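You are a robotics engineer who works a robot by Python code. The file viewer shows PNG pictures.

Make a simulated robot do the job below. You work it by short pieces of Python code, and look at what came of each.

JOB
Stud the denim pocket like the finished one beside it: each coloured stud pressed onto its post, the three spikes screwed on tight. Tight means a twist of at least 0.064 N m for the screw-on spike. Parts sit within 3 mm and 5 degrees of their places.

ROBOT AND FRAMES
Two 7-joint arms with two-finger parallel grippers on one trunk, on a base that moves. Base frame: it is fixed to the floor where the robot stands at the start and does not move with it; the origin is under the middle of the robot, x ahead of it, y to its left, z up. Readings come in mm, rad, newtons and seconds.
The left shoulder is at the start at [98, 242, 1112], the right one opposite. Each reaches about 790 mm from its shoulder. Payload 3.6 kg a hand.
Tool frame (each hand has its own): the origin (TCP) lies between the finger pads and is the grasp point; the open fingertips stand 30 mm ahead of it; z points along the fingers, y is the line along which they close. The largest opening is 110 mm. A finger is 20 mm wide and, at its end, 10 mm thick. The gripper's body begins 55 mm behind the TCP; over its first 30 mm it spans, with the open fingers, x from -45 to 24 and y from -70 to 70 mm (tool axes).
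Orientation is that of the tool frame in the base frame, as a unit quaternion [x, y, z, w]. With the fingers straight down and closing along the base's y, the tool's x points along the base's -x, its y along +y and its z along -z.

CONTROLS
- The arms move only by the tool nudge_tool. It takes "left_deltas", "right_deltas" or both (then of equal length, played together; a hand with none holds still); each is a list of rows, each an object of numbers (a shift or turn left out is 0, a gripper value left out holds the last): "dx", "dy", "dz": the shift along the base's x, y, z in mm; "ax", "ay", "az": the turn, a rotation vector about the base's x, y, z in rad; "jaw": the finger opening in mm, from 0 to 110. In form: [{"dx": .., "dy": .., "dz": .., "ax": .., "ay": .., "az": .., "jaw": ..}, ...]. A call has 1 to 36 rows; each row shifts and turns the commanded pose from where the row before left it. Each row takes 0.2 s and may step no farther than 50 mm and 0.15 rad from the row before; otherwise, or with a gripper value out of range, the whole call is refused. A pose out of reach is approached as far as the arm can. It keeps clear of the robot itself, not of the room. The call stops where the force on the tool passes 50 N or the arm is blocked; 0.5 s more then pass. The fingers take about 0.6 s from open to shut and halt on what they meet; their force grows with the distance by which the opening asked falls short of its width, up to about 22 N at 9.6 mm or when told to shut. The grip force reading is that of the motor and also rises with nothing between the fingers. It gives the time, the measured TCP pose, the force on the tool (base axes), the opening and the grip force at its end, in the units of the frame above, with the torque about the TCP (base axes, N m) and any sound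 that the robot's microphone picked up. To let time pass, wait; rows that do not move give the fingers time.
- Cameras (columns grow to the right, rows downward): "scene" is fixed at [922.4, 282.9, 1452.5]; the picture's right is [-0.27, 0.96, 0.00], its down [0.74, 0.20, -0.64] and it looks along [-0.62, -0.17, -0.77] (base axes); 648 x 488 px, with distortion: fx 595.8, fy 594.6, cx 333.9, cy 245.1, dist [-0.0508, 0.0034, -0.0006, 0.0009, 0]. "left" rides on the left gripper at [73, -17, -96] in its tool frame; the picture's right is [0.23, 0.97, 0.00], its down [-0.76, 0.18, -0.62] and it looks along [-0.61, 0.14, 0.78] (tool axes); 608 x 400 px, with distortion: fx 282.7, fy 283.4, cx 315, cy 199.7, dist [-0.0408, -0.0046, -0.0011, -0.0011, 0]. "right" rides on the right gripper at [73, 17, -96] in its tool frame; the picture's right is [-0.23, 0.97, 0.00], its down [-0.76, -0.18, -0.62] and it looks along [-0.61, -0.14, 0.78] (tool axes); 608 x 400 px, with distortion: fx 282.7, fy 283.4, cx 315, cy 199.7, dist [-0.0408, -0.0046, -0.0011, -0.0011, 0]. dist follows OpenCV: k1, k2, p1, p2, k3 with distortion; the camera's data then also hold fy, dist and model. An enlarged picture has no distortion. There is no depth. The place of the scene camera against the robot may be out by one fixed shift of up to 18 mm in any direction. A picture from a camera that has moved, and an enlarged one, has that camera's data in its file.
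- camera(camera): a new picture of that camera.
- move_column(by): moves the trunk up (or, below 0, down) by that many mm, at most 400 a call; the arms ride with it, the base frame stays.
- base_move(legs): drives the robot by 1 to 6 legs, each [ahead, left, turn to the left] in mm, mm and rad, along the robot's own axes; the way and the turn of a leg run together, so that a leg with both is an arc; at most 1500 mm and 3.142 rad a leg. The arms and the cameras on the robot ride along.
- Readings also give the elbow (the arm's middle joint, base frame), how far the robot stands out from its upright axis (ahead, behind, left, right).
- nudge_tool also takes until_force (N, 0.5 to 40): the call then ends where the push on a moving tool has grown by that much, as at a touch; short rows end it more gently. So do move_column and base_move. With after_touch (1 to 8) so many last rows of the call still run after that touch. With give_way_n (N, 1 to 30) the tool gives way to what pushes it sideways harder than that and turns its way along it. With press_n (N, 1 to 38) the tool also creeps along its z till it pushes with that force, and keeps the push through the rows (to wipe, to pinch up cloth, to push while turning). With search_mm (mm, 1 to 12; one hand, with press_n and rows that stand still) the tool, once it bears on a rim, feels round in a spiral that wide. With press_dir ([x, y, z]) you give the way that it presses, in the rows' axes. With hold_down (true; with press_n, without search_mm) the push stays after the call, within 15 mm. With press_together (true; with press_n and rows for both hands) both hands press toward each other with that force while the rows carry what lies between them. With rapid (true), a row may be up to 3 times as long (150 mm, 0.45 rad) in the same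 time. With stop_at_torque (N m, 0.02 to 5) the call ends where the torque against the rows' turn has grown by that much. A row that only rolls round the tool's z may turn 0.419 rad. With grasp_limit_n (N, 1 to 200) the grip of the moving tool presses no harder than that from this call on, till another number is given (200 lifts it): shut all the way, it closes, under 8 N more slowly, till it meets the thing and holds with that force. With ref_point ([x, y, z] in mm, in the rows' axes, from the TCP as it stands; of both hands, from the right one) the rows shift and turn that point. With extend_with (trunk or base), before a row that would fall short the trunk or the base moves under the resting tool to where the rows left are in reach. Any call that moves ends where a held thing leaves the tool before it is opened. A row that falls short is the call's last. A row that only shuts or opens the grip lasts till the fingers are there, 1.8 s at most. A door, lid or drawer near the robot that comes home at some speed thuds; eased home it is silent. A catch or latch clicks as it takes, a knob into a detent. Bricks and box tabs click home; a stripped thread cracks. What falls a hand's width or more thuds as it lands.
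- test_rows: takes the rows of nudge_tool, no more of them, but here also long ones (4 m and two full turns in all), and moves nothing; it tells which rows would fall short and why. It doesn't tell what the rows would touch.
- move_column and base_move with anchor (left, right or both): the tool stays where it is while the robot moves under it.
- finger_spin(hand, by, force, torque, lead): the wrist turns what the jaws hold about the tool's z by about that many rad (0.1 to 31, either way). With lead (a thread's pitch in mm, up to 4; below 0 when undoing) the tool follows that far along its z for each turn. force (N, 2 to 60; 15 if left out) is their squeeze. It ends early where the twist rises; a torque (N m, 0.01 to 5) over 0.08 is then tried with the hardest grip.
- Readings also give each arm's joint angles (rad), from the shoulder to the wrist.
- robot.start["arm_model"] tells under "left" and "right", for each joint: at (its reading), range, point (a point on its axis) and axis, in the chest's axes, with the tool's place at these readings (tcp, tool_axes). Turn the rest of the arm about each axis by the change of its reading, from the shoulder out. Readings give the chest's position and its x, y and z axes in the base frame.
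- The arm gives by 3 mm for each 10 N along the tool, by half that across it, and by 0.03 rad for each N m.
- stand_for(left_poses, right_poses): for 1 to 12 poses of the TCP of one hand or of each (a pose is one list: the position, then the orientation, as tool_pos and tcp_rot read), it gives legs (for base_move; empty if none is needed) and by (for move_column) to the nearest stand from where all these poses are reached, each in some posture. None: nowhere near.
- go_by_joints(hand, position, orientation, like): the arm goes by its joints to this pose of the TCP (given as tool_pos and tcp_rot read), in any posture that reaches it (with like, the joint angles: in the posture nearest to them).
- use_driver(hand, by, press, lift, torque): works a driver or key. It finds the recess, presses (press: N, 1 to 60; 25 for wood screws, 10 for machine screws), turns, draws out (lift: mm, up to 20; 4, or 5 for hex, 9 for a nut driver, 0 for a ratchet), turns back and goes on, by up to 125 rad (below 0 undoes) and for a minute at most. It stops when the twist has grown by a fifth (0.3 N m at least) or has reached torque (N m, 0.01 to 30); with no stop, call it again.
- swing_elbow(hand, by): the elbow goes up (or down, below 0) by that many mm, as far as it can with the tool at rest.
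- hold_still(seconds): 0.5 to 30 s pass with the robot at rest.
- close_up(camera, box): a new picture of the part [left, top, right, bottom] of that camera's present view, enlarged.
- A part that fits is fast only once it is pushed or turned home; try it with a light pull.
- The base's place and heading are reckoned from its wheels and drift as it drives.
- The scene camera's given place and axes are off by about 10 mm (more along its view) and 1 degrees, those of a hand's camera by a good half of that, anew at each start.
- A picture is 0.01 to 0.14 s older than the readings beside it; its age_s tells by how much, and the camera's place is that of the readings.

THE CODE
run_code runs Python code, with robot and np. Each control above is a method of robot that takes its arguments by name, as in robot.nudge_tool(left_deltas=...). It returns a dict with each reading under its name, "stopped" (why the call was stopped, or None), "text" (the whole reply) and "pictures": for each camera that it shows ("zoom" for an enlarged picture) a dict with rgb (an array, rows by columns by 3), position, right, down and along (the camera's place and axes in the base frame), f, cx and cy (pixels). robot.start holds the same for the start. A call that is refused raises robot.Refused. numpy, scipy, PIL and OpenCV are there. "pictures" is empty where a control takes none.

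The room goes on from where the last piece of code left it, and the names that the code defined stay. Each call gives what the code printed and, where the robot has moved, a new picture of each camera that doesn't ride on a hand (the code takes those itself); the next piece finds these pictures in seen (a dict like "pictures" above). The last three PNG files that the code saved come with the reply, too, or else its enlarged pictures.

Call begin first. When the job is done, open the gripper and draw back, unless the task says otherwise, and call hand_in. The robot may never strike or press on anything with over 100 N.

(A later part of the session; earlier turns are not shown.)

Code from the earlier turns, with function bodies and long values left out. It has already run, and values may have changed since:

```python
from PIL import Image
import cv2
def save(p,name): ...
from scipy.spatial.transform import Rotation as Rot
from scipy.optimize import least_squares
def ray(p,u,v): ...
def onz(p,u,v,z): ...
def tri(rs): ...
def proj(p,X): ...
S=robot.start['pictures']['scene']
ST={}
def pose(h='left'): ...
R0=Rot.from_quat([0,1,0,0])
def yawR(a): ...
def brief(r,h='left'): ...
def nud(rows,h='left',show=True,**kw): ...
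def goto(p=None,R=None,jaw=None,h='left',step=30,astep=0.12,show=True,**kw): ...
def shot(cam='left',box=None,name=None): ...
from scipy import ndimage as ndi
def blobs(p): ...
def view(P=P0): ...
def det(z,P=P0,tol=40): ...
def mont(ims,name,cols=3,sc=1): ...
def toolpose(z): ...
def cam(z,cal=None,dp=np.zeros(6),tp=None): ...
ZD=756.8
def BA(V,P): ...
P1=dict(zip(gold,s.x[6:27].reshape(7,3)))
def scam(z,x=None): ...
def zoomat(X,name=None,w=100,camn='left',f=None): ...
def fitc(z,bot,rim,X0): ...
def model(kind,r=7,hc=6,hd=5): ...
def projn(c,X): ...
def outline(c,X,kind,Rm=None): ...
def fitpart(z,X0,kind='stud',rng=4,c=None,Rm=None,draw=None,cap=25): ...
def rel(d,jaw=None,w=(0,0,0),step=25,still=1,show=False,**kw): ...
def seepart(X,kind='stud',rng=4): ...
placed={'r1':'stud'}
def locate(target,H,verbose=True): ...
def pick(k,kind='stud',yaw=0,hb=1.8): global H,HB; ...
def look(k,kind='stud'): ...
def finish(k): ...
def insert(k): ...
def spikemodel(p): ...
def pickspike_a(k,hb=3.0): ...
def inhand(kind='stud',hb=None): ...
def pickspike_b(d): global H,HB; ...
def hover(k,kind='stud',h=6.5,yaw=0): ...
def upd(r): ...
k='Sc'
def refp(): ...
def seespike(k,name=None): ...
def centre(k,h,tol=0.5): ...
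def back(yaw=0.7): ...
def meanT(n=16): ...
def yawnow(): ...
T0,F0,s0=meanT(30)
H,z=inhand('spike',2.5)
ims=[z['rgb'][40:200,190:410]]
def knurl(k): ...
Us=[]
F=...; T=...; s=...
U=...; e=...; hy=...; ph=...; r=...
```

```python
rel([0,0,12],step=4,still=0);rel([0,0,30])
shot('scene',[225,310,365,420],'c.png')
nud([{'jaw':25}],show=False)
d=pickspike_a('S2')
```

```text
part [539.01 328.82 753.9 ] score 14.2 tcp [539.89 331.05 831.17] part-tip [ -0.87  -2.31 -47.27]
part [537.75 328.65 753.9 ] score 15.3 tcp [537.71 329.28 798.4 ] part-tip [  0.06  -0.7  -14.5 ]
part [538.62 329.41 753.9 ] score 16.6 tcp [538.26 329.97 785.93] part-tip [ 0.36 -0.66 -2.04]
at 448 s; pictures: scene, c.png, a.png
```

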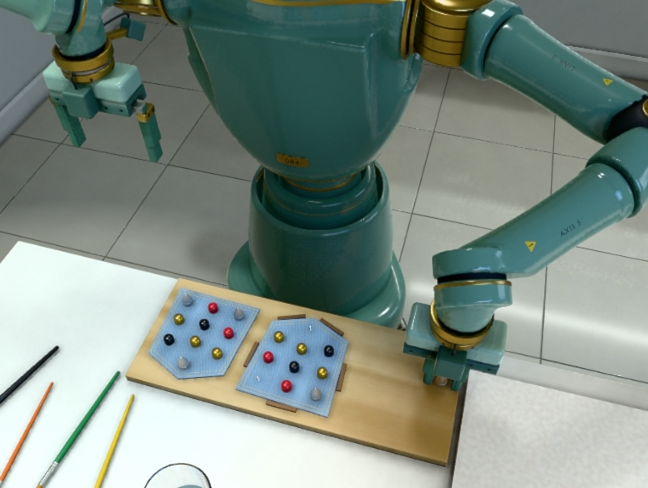

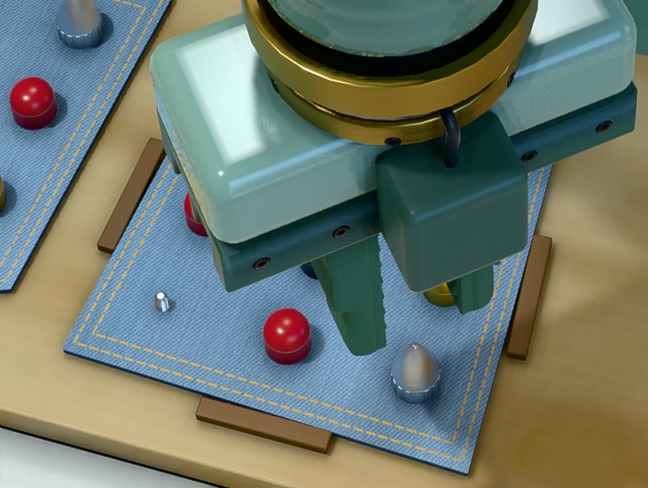

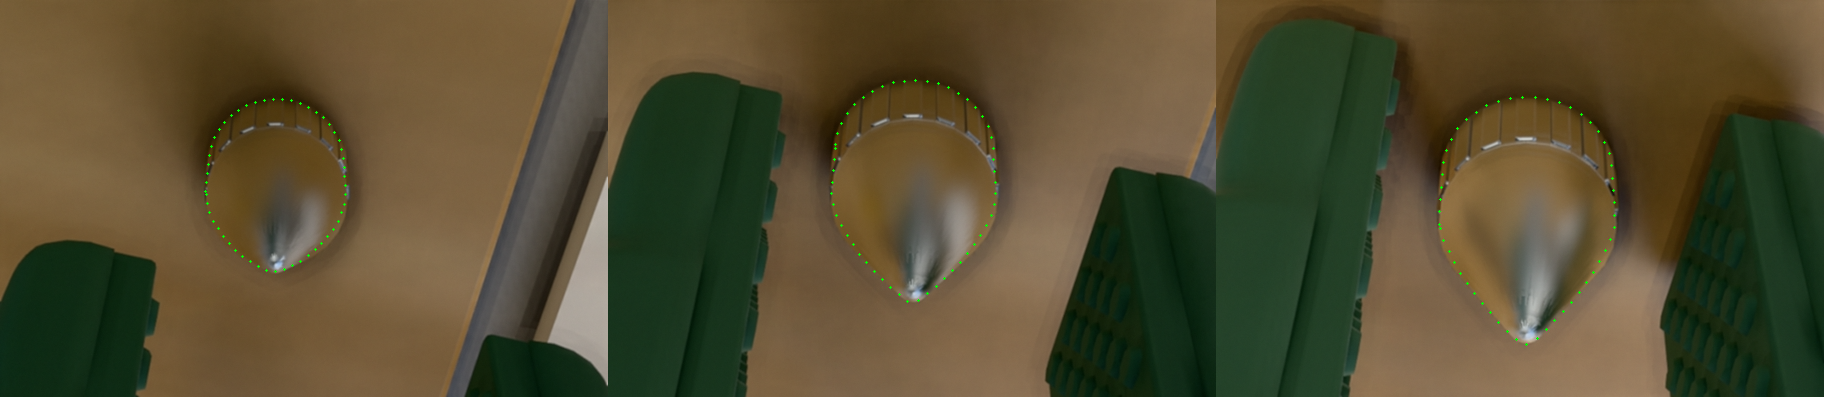

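```python
P_orig={k_:v.copy() for k_,v in P1.items()}
def locate(target,H,verbose=True,rng=3):
    f=shot();obs=[]
    for k,kind in placed.items():
        if k==target or kind!='stud':continue
        X0=np.r_[P1[k][:2],ZD];u=proj(cam(f),X0+[0,0,6])
        if not(20<u[0]<588 and 16<u[1]<215) or (250<u[0]<385 and u[1]>124):continue
        z=zoomat(X0+[0,0,6],f=f);X,sc=fitpart(z,X0,kind,rng)
        if sc>19:obs.append((k,z,proj(cam(z),X+[0,0,6]),float(sc),X0+[0,0,6],2.0))
    def res(dp):
        return np.concatenate([dp[:3]/[2,2,0.8],dp[3:]/[0.002,0.002,0.02]]+[(proj(cam(z,dp=dp),X)-u)/sg for k,z,u,_,X,sg in obs])
    s=least_squares(res,np.zeros(6),loss='soft_l1');dp=s.x
    t,Rm,_=toolpose(f);locate.t=t.copy();t=t+dp[:3];Rm=Rot.from_rotvec(dp[3:])*Rm
    B=t+Rm.apply(R0.inv().apply(H));e=np.r_[P1[target][:2],ZD]-B
    if verbose:print('  used',' '.join(o[0] for o in obs),'rms %.2f'%np.sqrt(np.mean(s.fun[6:]**2) if obs else 0),'dp',dp[:3],'yaw %.2f'%np.degrees(dp[5]),'err',e)
    locate.obs=obs;locate.dp=dp
    return e
def resurvey():
    locate('Sa',H,rng=4.5);dp=locate.dp;t=locate.t
    assert len(locate.obs)>=3
    Q=Rot.from_rotvec([0,0,-dp[5]])
    for k_ in P1:
        v=t+Q.apply(P1[k_]-t-dp[:3]);P1[k_][:2]=v[:2]
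    print('pocket centre shift',(P1['k2']-P_orig['k2'])[:2],'turn %.2f'%np.degrees(np.arctan2(*(P1['r2']-P1['Sa'])[1::-1])-np.arctan2(*(P_orig['r2']-P_orig['Sa'])[1::-1])))
pickspike_b(d)
assert abs(H[0])<2 and abs(H[1])<0.7 and 12<ST['left_finger_gap']<14.5
goto([612,130,832],R0,show=False);nud([{}]*2,show=False);resurvey()
k='Sb'
e=hover(k,h=8,yaw=0.7);brief(ST);look(k,'spike');shot(name='c.png');
```

```text
t 450.2 pos [537.3 328.5 827.8] rot(deg) [ 0.11 -0.11  0.11] F [0.3, 0.7, -0.8] T [0.0, 0.02, 0.0] gap 12.9 gf 21.9 stopped None {}
in hand (yaw 0 axes) [  0.24   0.16 -32.32] score 15.7 gap 12.9
  used r1 r2 g3 k2 rms 0.44 dp [ 1.4   2.14 -1.23] yaw 2.06 err [-106.36    6.65  -41.03]
pocket centre shift [-1.13 -0.69] turn -2.06
  used r1 g3 k2 g2 g1 k1 rms 0.32 dp [-0.89 -0.2  -0.88] yaw -0.02 err [  0.27   0.27 -34.5 ]
  used r1 k2 g2 g1 k1 rms 0.35 dp [-0.76 -0.42 -0.55] yaw -0.01 err [ -0.25  -0.93 -13.08]
  used r1 k2 g2 g1 k1 rms 0.31 dp [-0.85 -0.33 -0.39] yaw -0.03 err [ 0.48 -0.39 -7.6 ]
  used r1 k2 g2 g1 k1 rms 0.28 dp [-0.22 -0.69 -0.36] yaw 0.07 err [-0.14 -0.36 -8.04]
t 457.3 pos [600.5  97.9 798.1] rot(deg) [-0.47  0.23 39.88] F [-0.6, 0.8, -1.1] T [0.03, -0.03, 0.01] gap 12.9 gf 22.2 stopped None {}
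in hand (yaw 0 axes) [  0.39   0.05 -32.32] score 16.7 gap 12.9
at 457 s; pictures: scene, b.png, a.png, c.png
```

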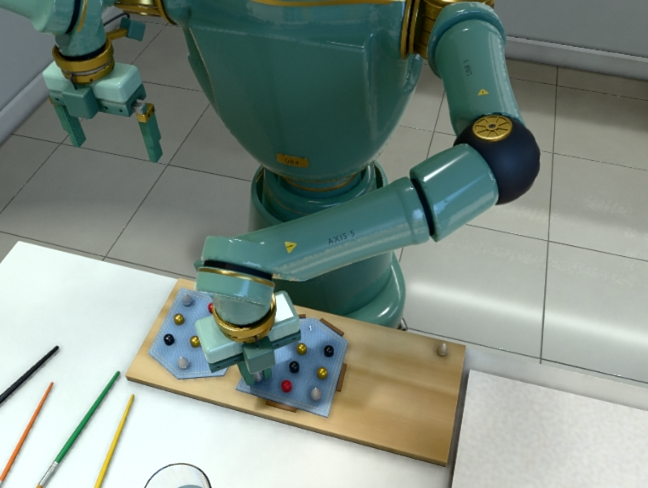

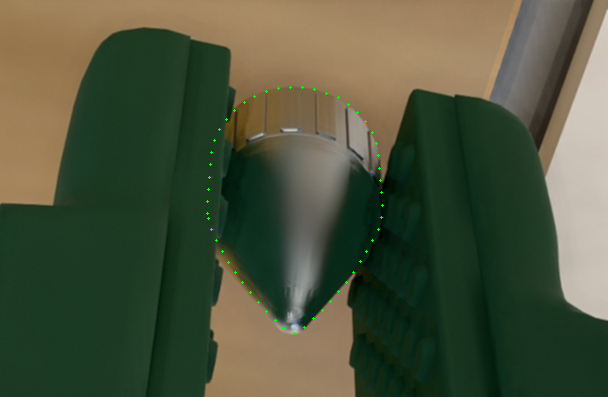

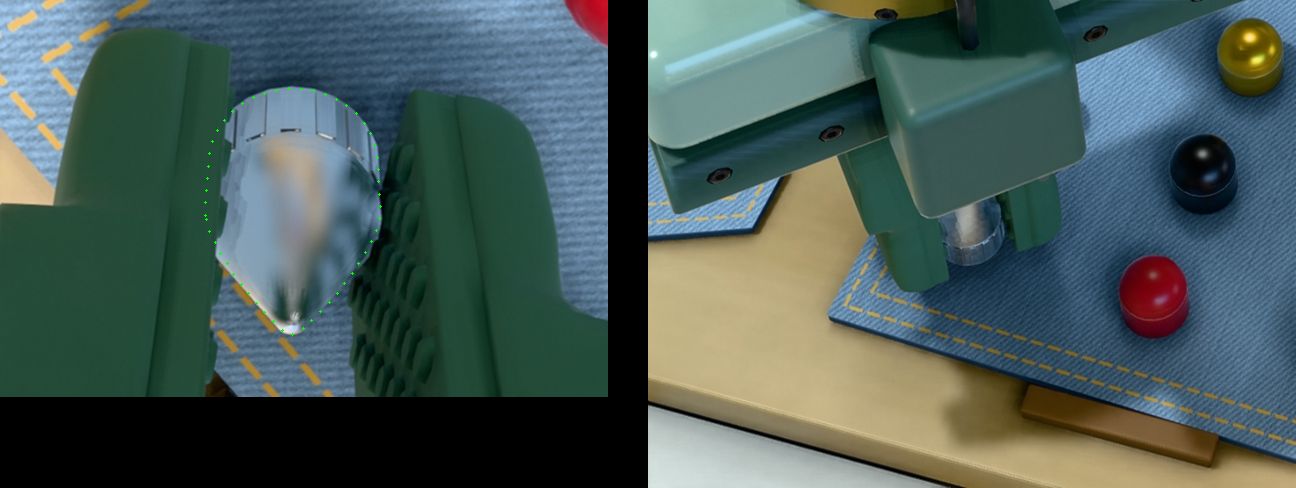

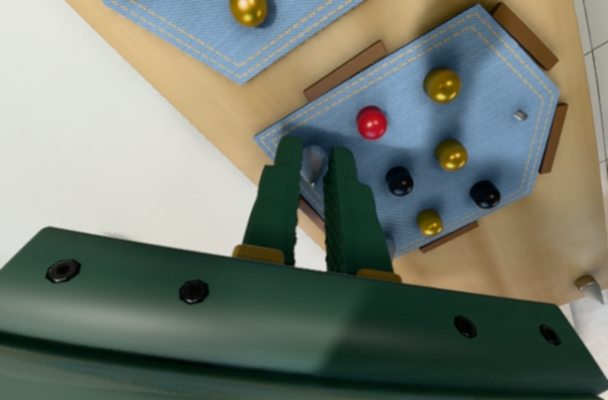

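```python
print('glass near edge',onz(scam(S),178,464,850),onz(scam(S),178,464,780))
def start(k):
    r=nud([{'dz':-0.5}]*20,until_force=2.5);e=locate(k,H)
    for i in range(6):
        r=nud([{'dz':-0.7},{},{},{}]);e=locate(k,H)
        if r['left_mean force'][2]>2.5:break
    look(k,'spike')
    assert e[2]>-3.6 and np.hypot(*e[:2])<1,'not on the post'
    r=nud([{'az':-0.125}]*12+[{}]*2,press_n=3,ref_point=refp(),stop_at_torque=0.08)
    nud([{'dz':0.8},{}],show=False)
    nud([{'jaw':21}]);back()
    return seespike(k,'b.png')
e,hh,z=start(k)
```

```text
glass near edge [760.05  75.86 850.  ] [740.94  51.78 780.  ]
t 461.0 pos [600.7  95.7 792.8] rot(deg) [-0.47  0.12 39.99] F [-2.5, 0.5, 0.3] T [0.06, 0.04, 0.03] gap 12.9 gf 22.1 stopped stopped in row 16 (left hand): the force on the tool changed by as much as was asked; the commanded pose now lies on the row's line, as far along as the tool got {}
  used k2 g2 g1 k1 rms 0.27 dp [-1.83 -0.05 -0.49] yaw -0.40 err [ 0.09  0.08 -2.69]
t 461.9 pos [600.6  95.7 792.7] rot(deg) [-0.47  0.   39.99] F [1.1, 0.7, 1.0] T [0.05, 0.01, 0.0] gap 12.9 gf 22.2 stopped None {}
  used k2 g2 g1 k1 rms 0.24 dp [-1.78  0.04 -0.54] yaw -0.42 err [ 0.09  0.01 -2.6 ]
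t 462.8 pos [600.5  95.7 792.7] rot(deg) [-0.35 -0.12 39.77] F [1.5, 1.8, 4.5] T [0.07, 0.0, 0.0] gap 12.9 gf 21.5 stopped None {}
  used k2 g2 g1 k1 rms 0.34 dp [-0.72  0.61 -1.07] yaw -0.45 err [ 0.16 -0.01 -2.42]
in hand (yaw 0 axes) [  0.35   0.01 -32.32] score 17.3 gap 12.9
t 465.8 pos [600.3  97.4 791.9] rot(deg) [ -0.12   0.   -46.26] F [2.0, 1.7, 2.2] T [0.06, -0.06, 0.03] gap 12.9 gf 22.1 stopped None {}
t 466.9 pos [599.4  98.2 792.2] rot(deg) [ -0.12   0.   -46.16] F [0.7, -0.2, 0.3] T [0.02, -0.04, 0.0] gap 20.9 gf 0.2 stopped None {}
t 470.0 pos [601.9  96.6 792.5] rot(deg) [ 0.12 -0.12 40.24] F [0.2, 2.0, 0.2] T [-0.01, 0.01, 0.03] gap 20.9 gf 0.0 stopped None {}
  used k2 g2 g1 k1 rms 0.25 dp [-1.59 -0.53 -0.82] yaw -0.16 err [-0.34 -0.17 -4.51]
  tip->post [-0.34 -0.17 -4.51] spike height above denim 2.17 score 16.5
at 470 s; pictures: scene, a.png, b.png
```

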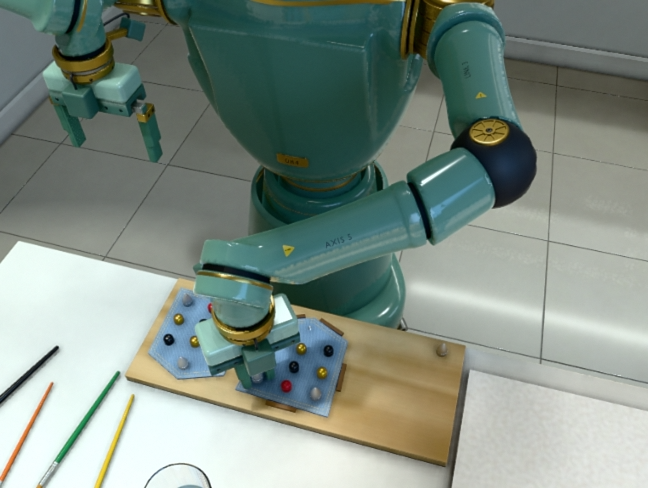

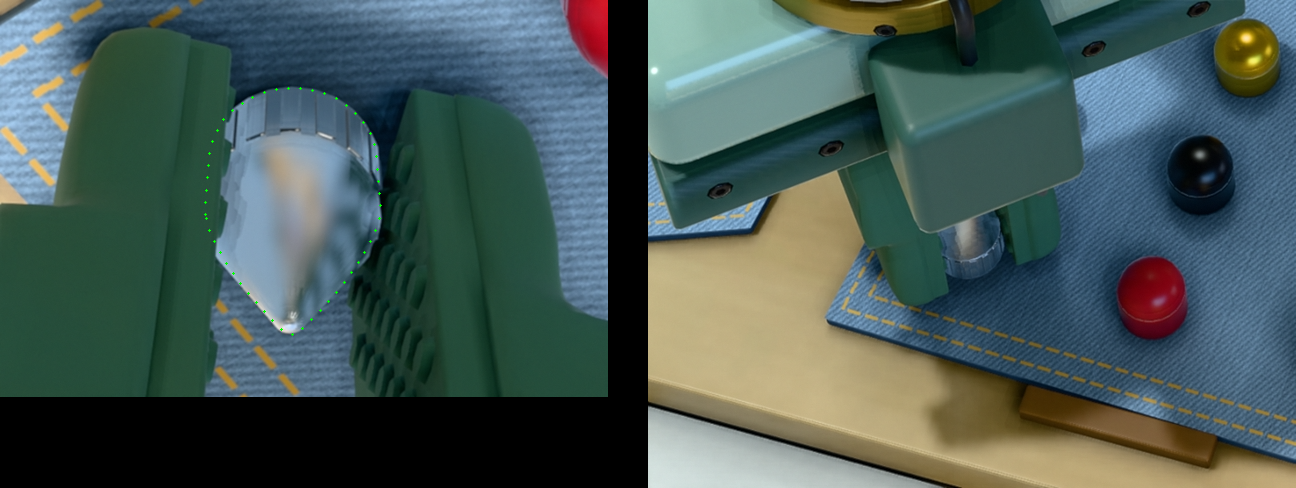

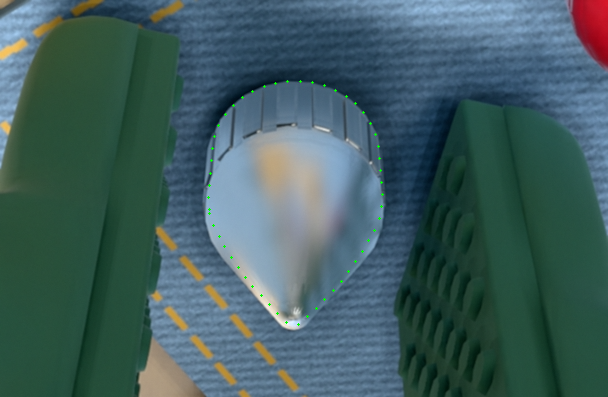

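```python
centre(k,4.3)
r=upd(robot.finger_spin(hand='left',by=28,force=22,torque=0.08,lead=0.7));print(r['text'].split('chest axes')[1]);brief(r)
back();e,hh,z=seespike(k,'a.png')
```

```text
used k2 g2 g1 k1 rms 0.25 dp [-1.59 -0.53 -0.82] yaw -0.16 err [-0.34 -0.17 -4.51]
: [[0.9507, 0.0, -0.31], [0.0, 1.0, 0.0001], [0.31, -0.0001, 0.9507]]
fingers rolled: 24.382
strokes: 9
t 544.1 pos [601.8  97.9 791.1] rot(deg) [  0.59  -0.88 136.82] F [0.4, -0.2, -0.3] T [0.0, 0.03, 0.0] gap 22.1 gf 0.2 stopped None {}
Traceback (most recent call last):
  File "code53", line 4, in <module>
    back();e,hh,z=seespike(k,'a.png')
    ~~~~^^
  File "code45", line 5, in back
    rel([0,0,0],w=[0,0,yaw-cur],still=2,show=True)
    ~~~^^^^^^^^^^^^^^^^^^^^^^^^^^^^^^^^^^^^^^^^^^^
  File "code16", line 32, in rel
    return nud([dict(row) for i in range(n)]+[{}]*still,show=show,**kw)
  File "code5", line 13, in nud
    r=upd(robot.nudge_tool(**{h+'_deltas':rows},**kw))
          ~~~~~~~~~~~~~~~~^^^^^^^^^^^^^^^^^^^^^^^^^^^
Refused: the rows must be a list of 1 to 36 entries
at 544 s; pictures: scene, 1452_zoom.png, 1453_zoom.png, 1454_zoom.png
```

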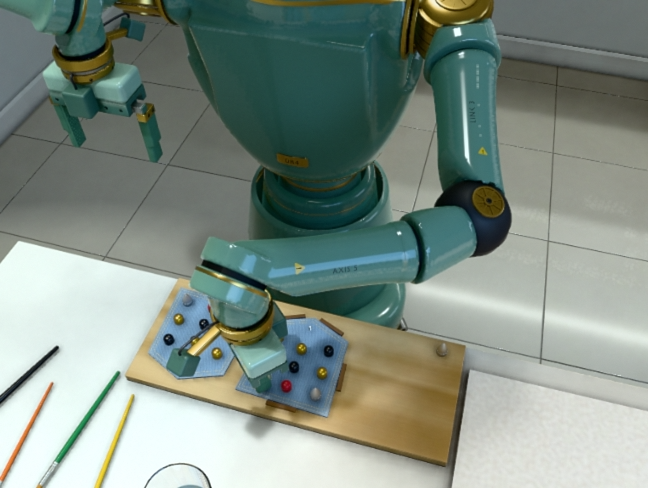

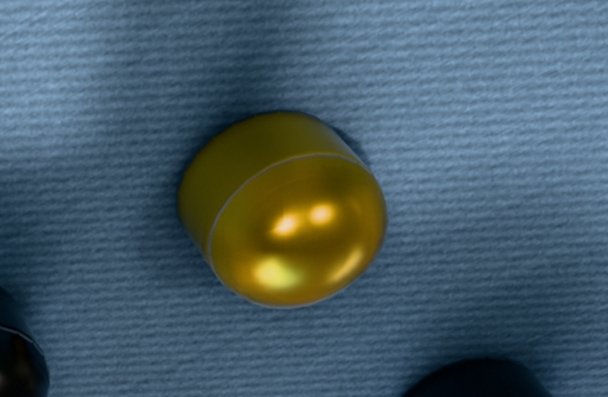

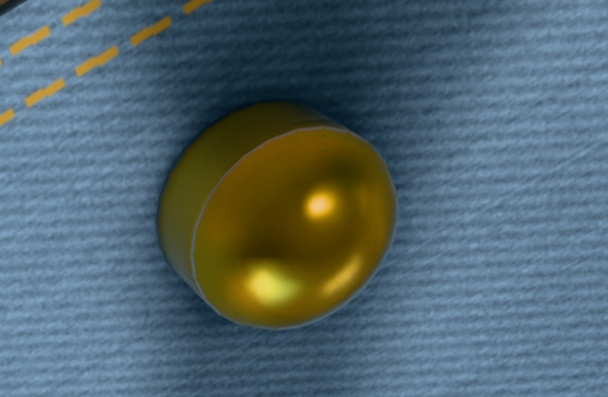

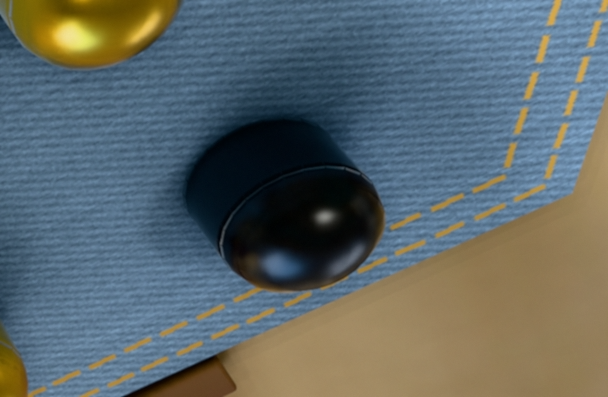

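```python
print(ST['left_joint angles'])
def back(yaw=0.7):
    cur=(pose()[1]*R0.inv()).as_rotvec()[2]
    if cur>0 and ST['left_joint angles'][6]<0:cur-=2*np.pi
    tot=yaw-cur;n=int(np.ceil(abs(tot)/3))
    for i in range(n):rel([0,0,0],w=[0,0,tot/n],still=2,show=(i==n-1))
back();e,hh,z=seespike(k,'a.png')
```

```text
[1.569, 0.339, -1.251, 1.408, 1.981, -2.154, -2.152]
t 553.2 pos [600.1  96.6 791.2] rot(deg) [-0.12 -0.59 40.13] F [-0.7, 0.5, 0.4] T [-0.01, 0.01, 0.04] gap 22.1 gf 0.1 stopped None {}
  used k2 g2 g1 k1 rms 0.31 dp [-0.02 -0.1  -0.57] yaw 0.01 err [-0.54 -0.18 -3.72]
  tip->post [-0.54 -0.18 -3.72] spike height above denim 0.16 score 19.4
at 553 s; pictures: scene, a.png
```

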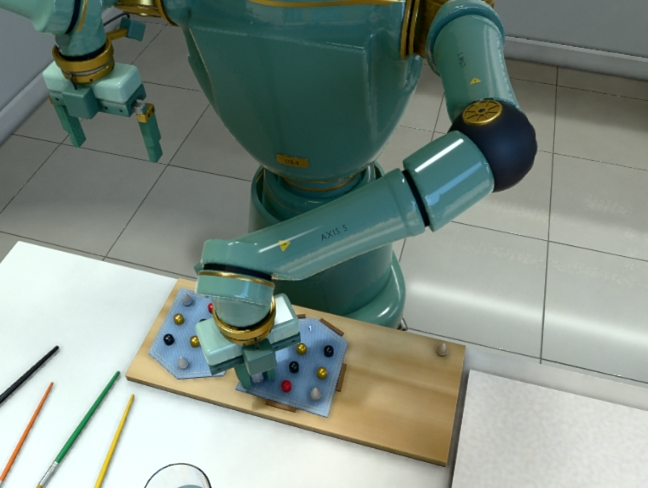

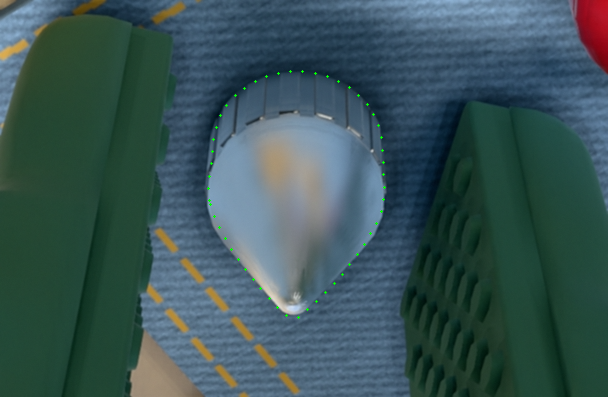

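```python
def tighten(k,ths):
    global H
    Us=[];ph,hy,U,e=knurl(k);print('   spike angle %.1f'%ph,e);Us.append(U)
    for th in ths:
        nud([{'jaw':0}],show=False);nud([{}]*2,show=False);y0=yawnow()
        H,_=inhand('spike',2.3)
        r=nud([{'az':-0.03}]*24,stop_at_torque=th,show=False,ref_point=refp())
        print(th,r['stopped'],r.get('heard'),'turned %.1f'%(yawnow()-y0),r['left_torque'])
        nud([{'jaw':21}],show=False);back(0.7)
        ph,hy,U,e=knurl(k);print('   spike angle %.1f'%ph,e);Us.append(U)
        if np.hypot(*e[:2])>1.2 or not 1.5<-e[2]<3.4:centre(k,2.4,0.7)
    Image.fromarray(np.clip(np.vstack(Us),0,255).astype(np.uint8)).resize((1080,len(Us)*66)).save('a.png')
goto(None,yawR(0.7),show=False)
centre(k,2.4)
tighten(k,[0.08,0.085,0.09])
```

```text
used k2 g2 g1 k1 rms 0.37 dp [-1.2   0.03  0.09] yaw 0.11 err [-0.27 -0.02 -2.99]
   spike angle -10.4 [-0.25 -0.08 -2.91]
in hand (yaw 0 axes) [ -1.    -0.19 -32.3 ] score 16.4 gap 13.3
0.08 stopped in row 3 (left hand): the torque grew by the amount asked; the commanded pose is now the measured one None turned -1.6 [0.02, -0.02, -0.05]
t 556.9 pos [600.   95.1 790.9] rot(deg) [ 0.    0.12 40.13] F [0.3, 0.5, 0.0] T [0.0, 0.03, -0.03] gap 20.8 gf 0.2 stopped None {}
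   spike angle -9.7 [ 0.03  0.48 -3.5 ]
  used k2 g2 g1 k1 rms 0.31 dp [ 0.02  0.96 -0.38] yaw 0.10 err [ 0.03  0.48 -3.5 ]
  used k2 g2 g1 k1 rms 0.31 dp [-1.14  0.39 -0.68] yaw -0.03 err [-0.28 -0.35 -2.7 ]
in hand (yaw 0 axes) [ -0.51  -0.06 -32.3 ] score 16.9 gap 12.9
0.085 stopped in row 3 (left hand): the torque grew by the amount asked; the commanded pose is now the measured one None turned -2.6 [0.02, -0.02, 0.09]
t 561.0 pos [600.8  96.3 790.8] rot(deg) [ 0.35 -0.35 39.88] F [-0.3, -0.9, -1.0] T [0.03, 0.01, -0.01] gap 21.2 gf 0.0 stopped None {}
   spike angle -9.7 [ 0.43  0.65 -3.5 ]
  used k2 g2 g1 k1 rms 0.22 dp [-1.02 -0.24 -0.26] yaw 0.14 err [ 0.43  0.65 -3.5 ]
  used k2 g2 g1 k1 rms 0.25 dp [-1.62 -0.38 -0.57] yaw 0.13 err [-0.35  0.16 -2.37]
in hand (yaw 0 axes) [  0.38   0.05 -32.3 ] score 17.0 gap 13.0
0.09 None None turned -40.9 [-0.06, 0.0, 0.06]
t 572.5 pos [601.2  97.  789.9] rot(deg) [ 0.23  0.   39.88] F [0.1, 0.3, -0.2] T [-0.01, 0.01, 0.02] gap 21.2 gf 0.0 stopped None {}
   spike angle -9.7 [-0.18  0.21 -2.1 ]
at 573 s; pictures: scene, a.png
```

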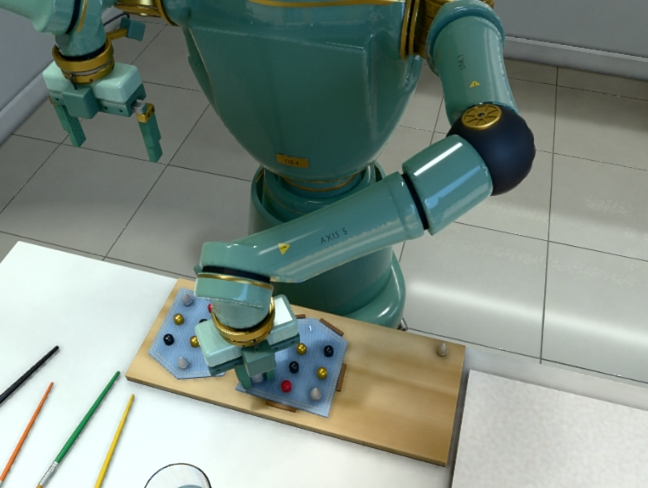

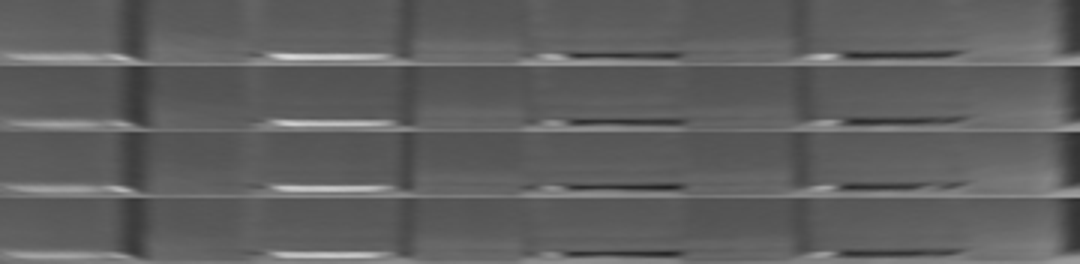

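```python
rel([0,0,12],step=4,still=0);rel([0,0,30])
goto([520,139,830],R0,jaw=60,show=False);nud([{}]*2,show=False)
resurvey()
zf1=zoomat([492,139,757],'b.png',w=170);cf1=cam(zf1)
goto([520,139,830],yawR(1.3),show=False);nud([{}]*2,show=False)
locate('Sa',H);zf2=zoomat([492,139,757],'c.png',w=170);cf2=cam(zf2,dp=locate.dp)
```

```text
used  rms 0.00 dp [0. 0. 0.] yaw 0.00 err [-13.34   1.51 -40.64]
Traceback (most recent call last):
  File "code56", line 4, in <module>
    resurvey()
    ~~~~~~~~^^
  File "code51", line 21, in resurvey
    assert len(locate.obs)>=3
           ^^^^^^^^^^^^^^^^^^
AssertionError
at 576 s; pictures: scene, 1542_zoom.png
```

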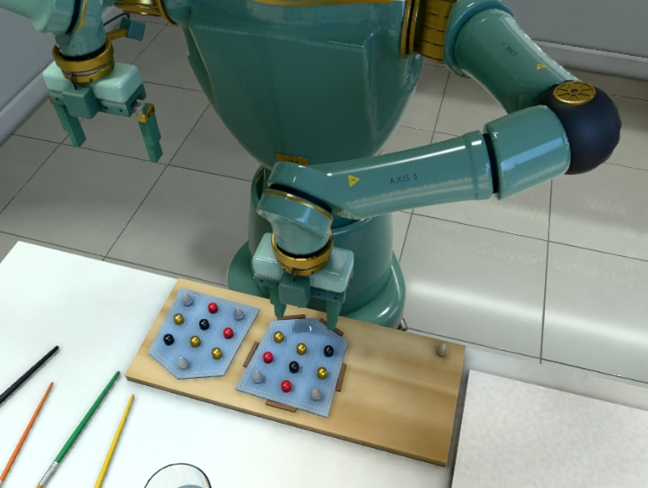

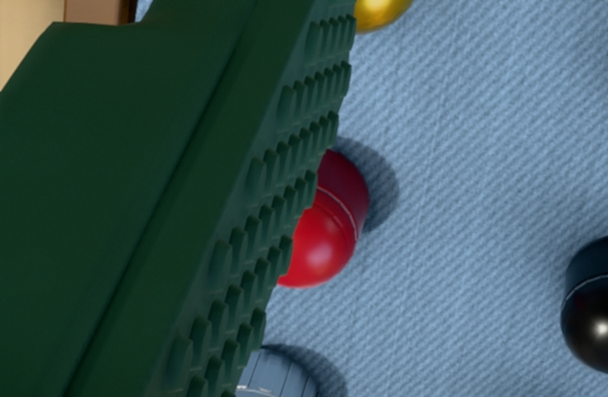

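```python
goto([565,139,830],R0,jaw=25,show=False);nud([{}]*2,show=False)
resurvey()
goto([535,139,830],R0,show=False);nud([{}]*2,show=False);locate('Sa',H)
zf1=zoomat([495,139,757],'b.png',w=170);cf1=cam(zf1,dp=locate.dp)
goto([505,160,830],yawR(1.3),show=False);nud([{}]*2,show=False)
locate('Sa',H);zf2=zoomat([495,139,757],'c.png',w=170);cf2=cam(zf2,dp=locate.dp)
```

```text
used r1 g2 g1 k1 rms 0.20 dp [-1.09  0.09  0.15] yaw -0.03 err [-57.24   0.18 -40.01]
pocket centre shift [-0.04 -0.78] turn -2.02
  used r1 g1 rms 0.16 dp [-1.25 -0.1  -0.22] yaw -0.11 err [-29.6    1.72 -41.01]
  used r2 g3 k2 g2 g1 rms 0.23 dp [-0.87  0.58 -0.02] yaw 0.09 err [  4.34 -22.71 -40.93]
at 582 s; pictures: scene, b.png, c.png
```

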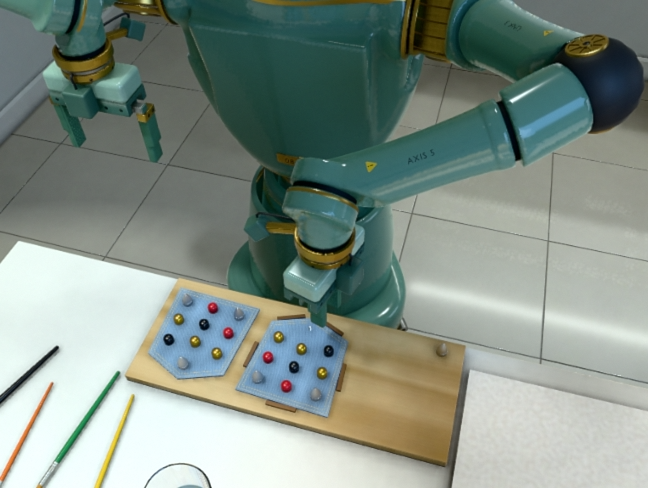

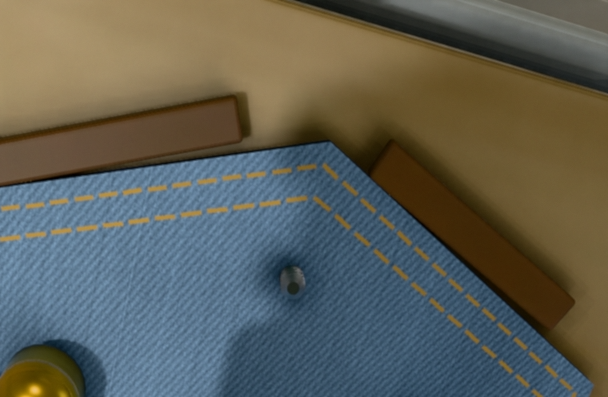

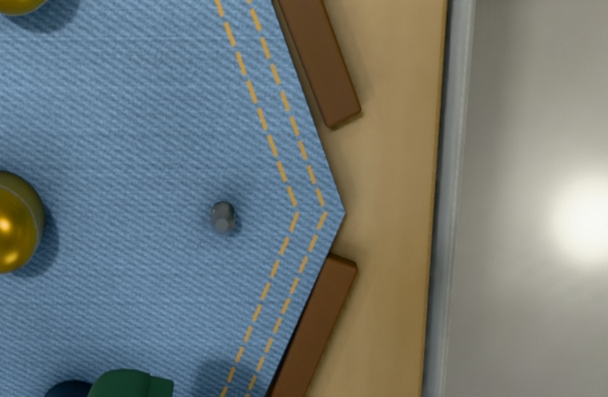

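```python
for n,a,b in [('fence -y inner',(242,140),(331,129)),('fence -y outer',(236,96),(361,111)),('fence +y outer',(393,140),(358,268)),('pocket tip',(331,141),(345,210)),('post top',(293,288),(222,226))]:
    X,er=tri([ray(cf1,*a),ray(cf2,*b)]);print(n,X,np.round(er,2),'dist to Sa %.1f'%np.hypot(*(X-P1['Sa'])[:2]))
print(P1['Sa'])
goto([500,230,832],R0,show=False)
d=pickspike_a('S1')
```

```text
fence -y inner [489.67 128.44 758.38] [0.06 0.06] dist to Sa 21.5
fence -y outer [484.75 126.45 755.9 ] [0.09 0.09] dist to Sa 26.7
fence +y outer [484.71 150.9  756.31] [0.07 0.07] dist to Sa 24.7
pocket tip [487.08 141.83 754.68] [0.12 0.12] dist to Sa 20.2
post top [507.2  140.94 763.15] [0.06 0.06] dist to Sa 0.1
[507.25 140.89 759.1 ]
part [494.59 322.89 753.9 ] score 14.4 tcp [494.69 324.98 830.12] part-tip [ -0.14  -2.2  -46.22]
part [492.84 322.53 753.9 ] score 14.6 tcp [494.68 322.97 799.  ] part-tip [ -1.86  -0.52 -15.1 ]
part [494.02 323.52 753.9 ] score 17.3 tcp [493.18 322.39 786.37] part-tip [ 0.8   1.04 -2.47]
part [494.33 322.48 753.9 ] score 16.6 tcp [493.66 322.37 787.44] part-tip [ 0.63 -0.   -3.54]
part [493.48 322.68 753.9 ] score 16.8 tcp [494.06 322.88 786.79] part-tip [-0.64 -0.29 -2.89]
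part [494.28 322.51 753.9 ] score 17.0 tcp [494.23 322.44 787.09] part-tip [-0.01  0.01 -3.19]
at 593 s; pictures: scene, a.png
```

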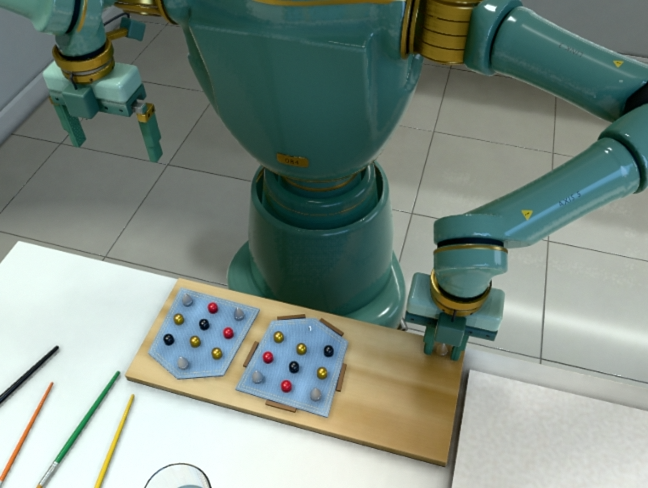

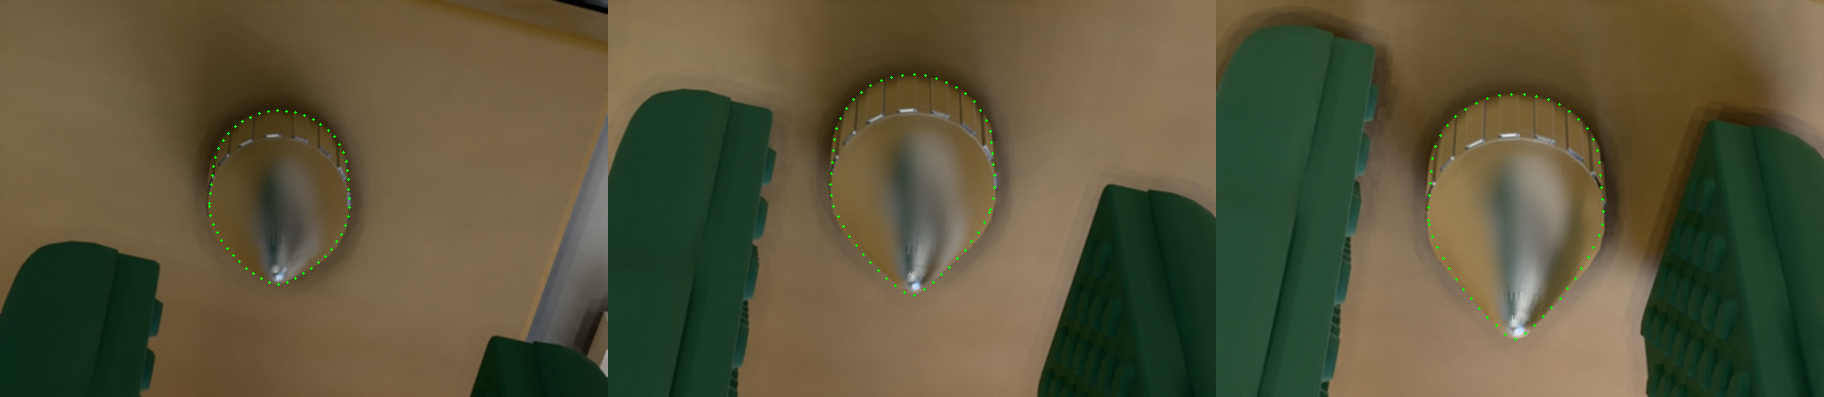

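```python
pickspike_b(d)
assert abs(H[0])<2 and abs(H[1])<0.7 and 12<ST['left_finger_gap']<14.5
k='Sa'
e=hover(k,h=8,yaw=0.7);brief(ST);look(k,'spike');shot(name='c.png');
```

```text
t 595.8 pos [494.4 321.5 826.4] rot(deg) [ 0.11 -0.11  0.46] F [-0.4, -0.4, -0.1] T [0.0, -0.02, 0.0] gap 13.1 gf 21.6 stopped None {}
in hand (yaw 0 axes) [  0.46   0.08 -32.89] score 14.4 gap 13.1
  used r1 r2 k2 g1 rms 0.28 dp [-0.87 -0.38 -0.25] yaw -0.04 err [  1.52  -2.05 -35.83]
  used r1 k2 g1 rms 0.24 dp [-1.03  0.5  -0.32] yaw 0.00 err [  0.25   1.32 -12.66]
  used r1 k2 g1 rms 0.27 dp [-0.85 -0.11 -0.57] yaw 0.18 err [-0.18 -0.15 -7.28]
t 599.7 pos [507.1 140.8 797.3] rot(deg) [ 0.    0.   39.99] F [-0.9, 0.3, -0.4] T [0.01, 0.0, -0.02] gap 13.1 gf 21.8 stopped None {}
in hand (yaw 0 axes) [  0.49   0.24 -32.89] score 14.8 gap 13.1
at 600 s; pictures: scene, b.png, a.png, c.png
```

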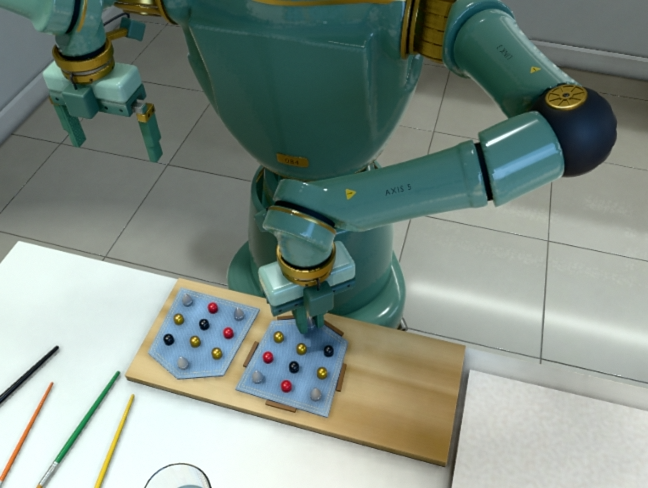

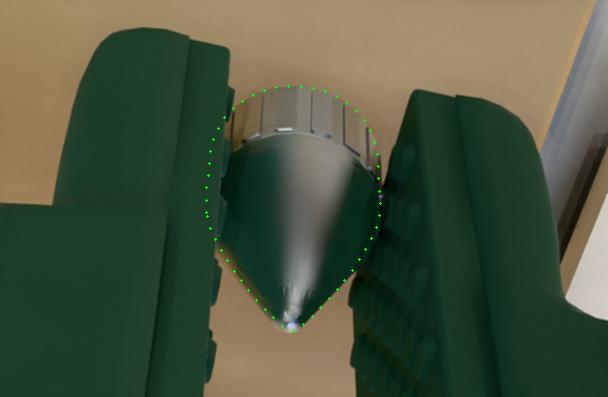

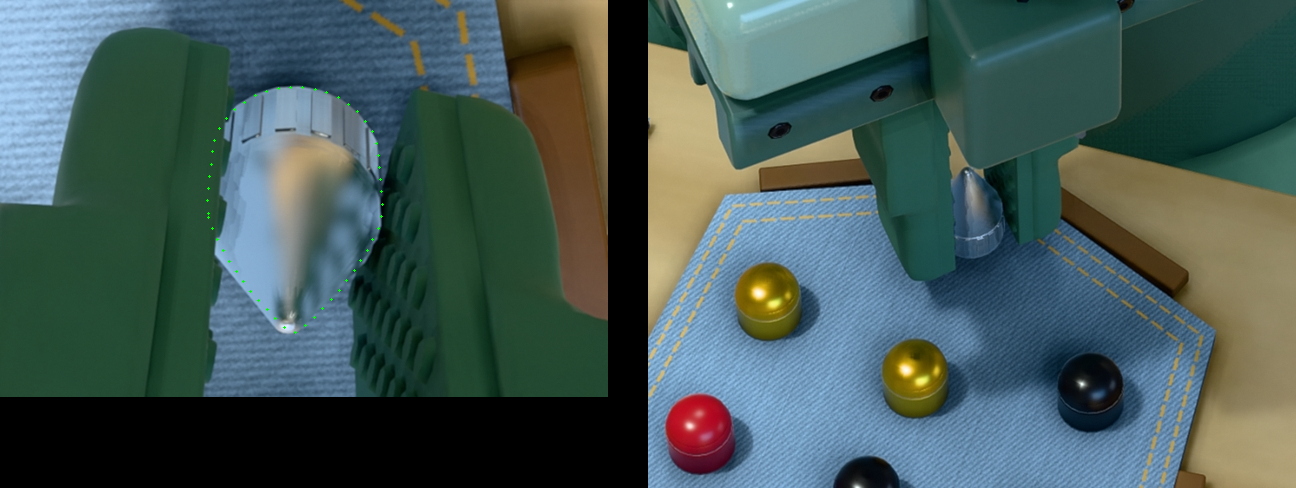

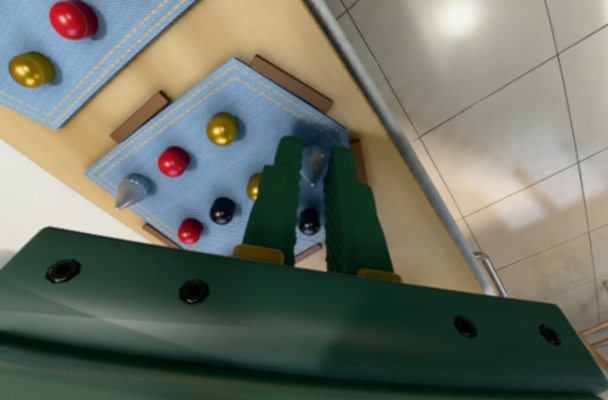

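```python
e,hh,z=start(k)
```

```text
t 603.1 pos [508.9 140.1 792.8] rot(deg) [-0.12  0.   39.99] F [0.9, 0.1, -0.9] T [-0.01, -0.02, 0.0] gap 13.1 gf 22.1 stopped stopped in row 15 (left hand): the force on the tool changed by as much as was asked; the commanded pose now lies on the row's line, as far along as the tool got {}
  used r1 g1 rms 0.08 dp [-1.65  0.16 -0.24] yaw -0.03 err [ 0.03 -0.2  -2.34]
t 604.0 pos [508.8 139.8 792.4] rot(deg) [ 0.   -0.12 39.99] F [1.0, 0.4, 1.1] T [-0.02, -0.09, -0.01] gap 13.1 gf 22.0 stopped None {}
  used r1 g1 rms 0.11 dp [-1.42  0.44 -0.27] yaw -0.14 err [-0.12 -0.21 -1.89]
t 604.9 pos [508.8 140.  792.4] rot(deg) [-0.12  0.   39.99] F [-0.6, -2.5, 1.1] T [-0.07, -0.03, -0.02] gap 13.1 gf 22.0 stopped None {}
  used r1 g1 rms 0.10 dp [-1.4   0.36 -0.26] yaw -0.12 err [-0.15 -0.25 -1.88]
t 605.8 pos [509.  140.1 792.3] rot(deg) [-0.12  0.   39.99] F [-1.6, 0.0, 4.3] T [-0.07, 0.0, 0.03] gap 13.1 gf 22.0 stopped None {}
  used r1 g1 rms 0.11 dp [-1.48  0.23 -0.28] yaw -0.08 err [-0.18 -0.23 -1.78]
in hand (yaw 0 axes) [  0.61   0.09 -32.89] score 15.8 gap 13.1
t 608.8 pos [508.3 140.6 793.3] rot(deg) [  0.24   0.12 -46.16] F [0.8, 0.6, 5.3] T [0.0, -0.04, 0.01] gap 13.1 gf 22.2 stopped None {}
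t 609.9 pos [508.2 139.6 790.9] rot(deg) [  0.24   0.35 -46.16] F [0.1, 0.7, 0.4] T [-0.02, 0.01, 0.0] gap 21.0 gf 0.0 stopped None {}
t 613.0 pos [507.9 139.9 790.8] rot(deg) [-0.12  0.23 40.6 ] F [-0.3, 0.2, -0.6] T [0.02, 0.01, -0.03] gap 21.0 gf 0.1 stopped None {}
  used r1 g1 rms 0.20 dp [-0.85  1.06 -0.34] yaw -0.16 err [-0.14 -0.62 -3.77]
  tip->post [-0.14 -0.62 -3.77] spike height above denim 2.42 score 17.0
at 613 s; pictures: scene, a.png, b.png
```

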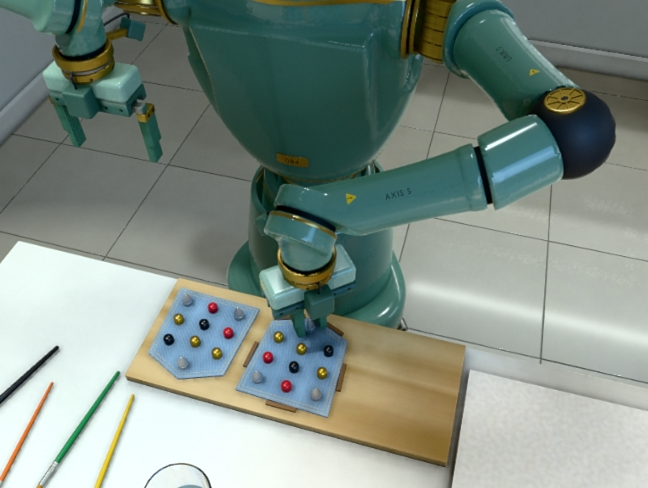

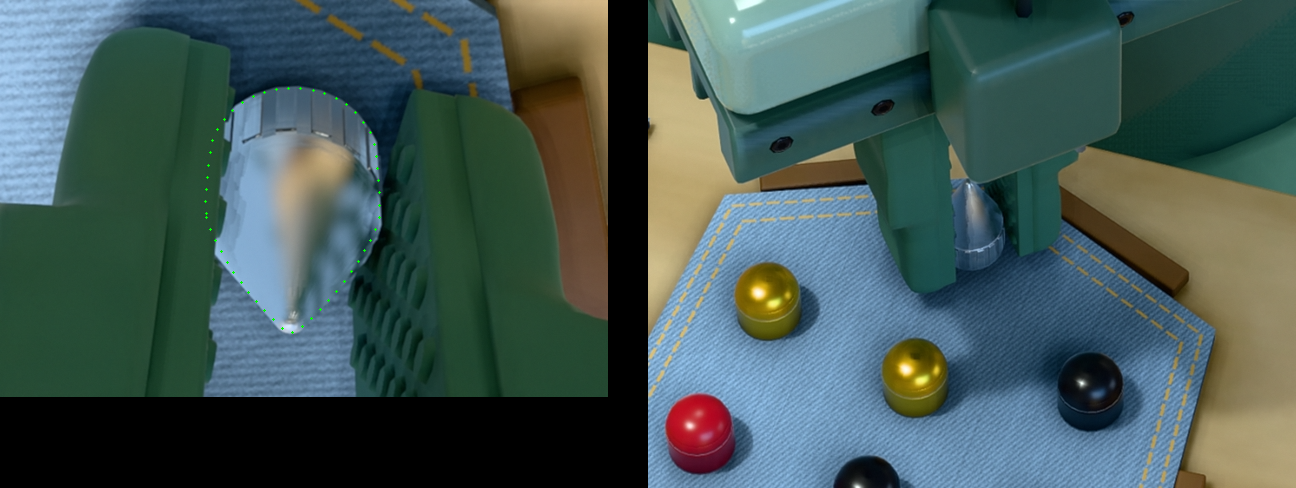

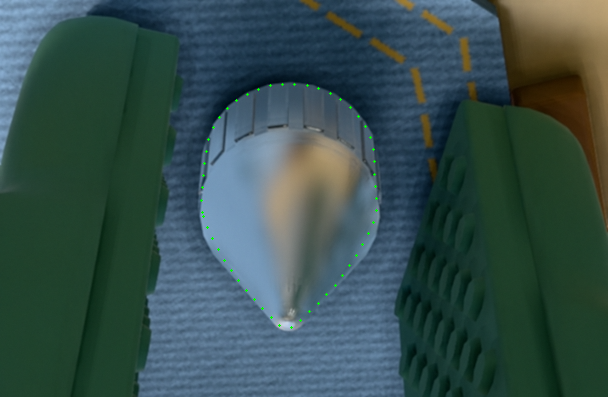

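```python
centre(k,4.6)
r=upd(robot.finger_spin(hand='left',by=28,force=22,torque=0.08,lead=0.7));print(r['text'].split('chest axes')[1]);brief(r)
print(ST['left_joint angles'])
back();e,hh,z=seespike(k,'a.png')
```

```text
used r1 g1 rms 0.16 dp [-0.91  1.05 -0.29] yaw -0.16 err [-0.08 -0.62 -3.82]
  used r1 g1 rms 0.10 dp [-1.74  0.16 -0.27] yaw -0.26 err [-0.42 -0.39 -4.3 ]
  used r1 g1 rms 0.06 dp [-1.81  0.15 -0.22] yaw -0.26 err [-0.36 -0.34 -4.36]
: [[0.9509, 0.0, -0.3095], [0.0, 1.0, 0.0], [0.3095, 0.0, 0.9509]]
fingers rolled: 23.405
strokes: 9
stopped: the twist at the wrist rose to the torque asked for
t 685.5 pos [507.8 137.6 791.5] rot(deg) [  0.18  -0.35 175.87] F [-0.1, 0.1, 0.0] T [0.01, -0.01, 0.03] gap 22.1 gf 0.0 stopped the twist at the wrist rose to the torque asked for {}
[1.719, 0.637, -1.538, 1.908, 2.032, -1.892, -1.34]
t 693.2 pos [507.4 136.8 792.1] rot(deg) [ 0.    0.   40.24] F [0.0, -0.2, 0.2] T [0.02, 0.01, 0.04] gap 22.1 gf 0.2 stopped None {}
  used r1 g1 rms 0.42 dp [-0.55  2.43 -0.45] yaw -1.94 err [ 0.36  0.51 -4.59]
  tip->post [ 0.36  0.51 -4.59] spike height above denim -0.49 score 19.0
at 693 s; pictures: scene, a.png
```

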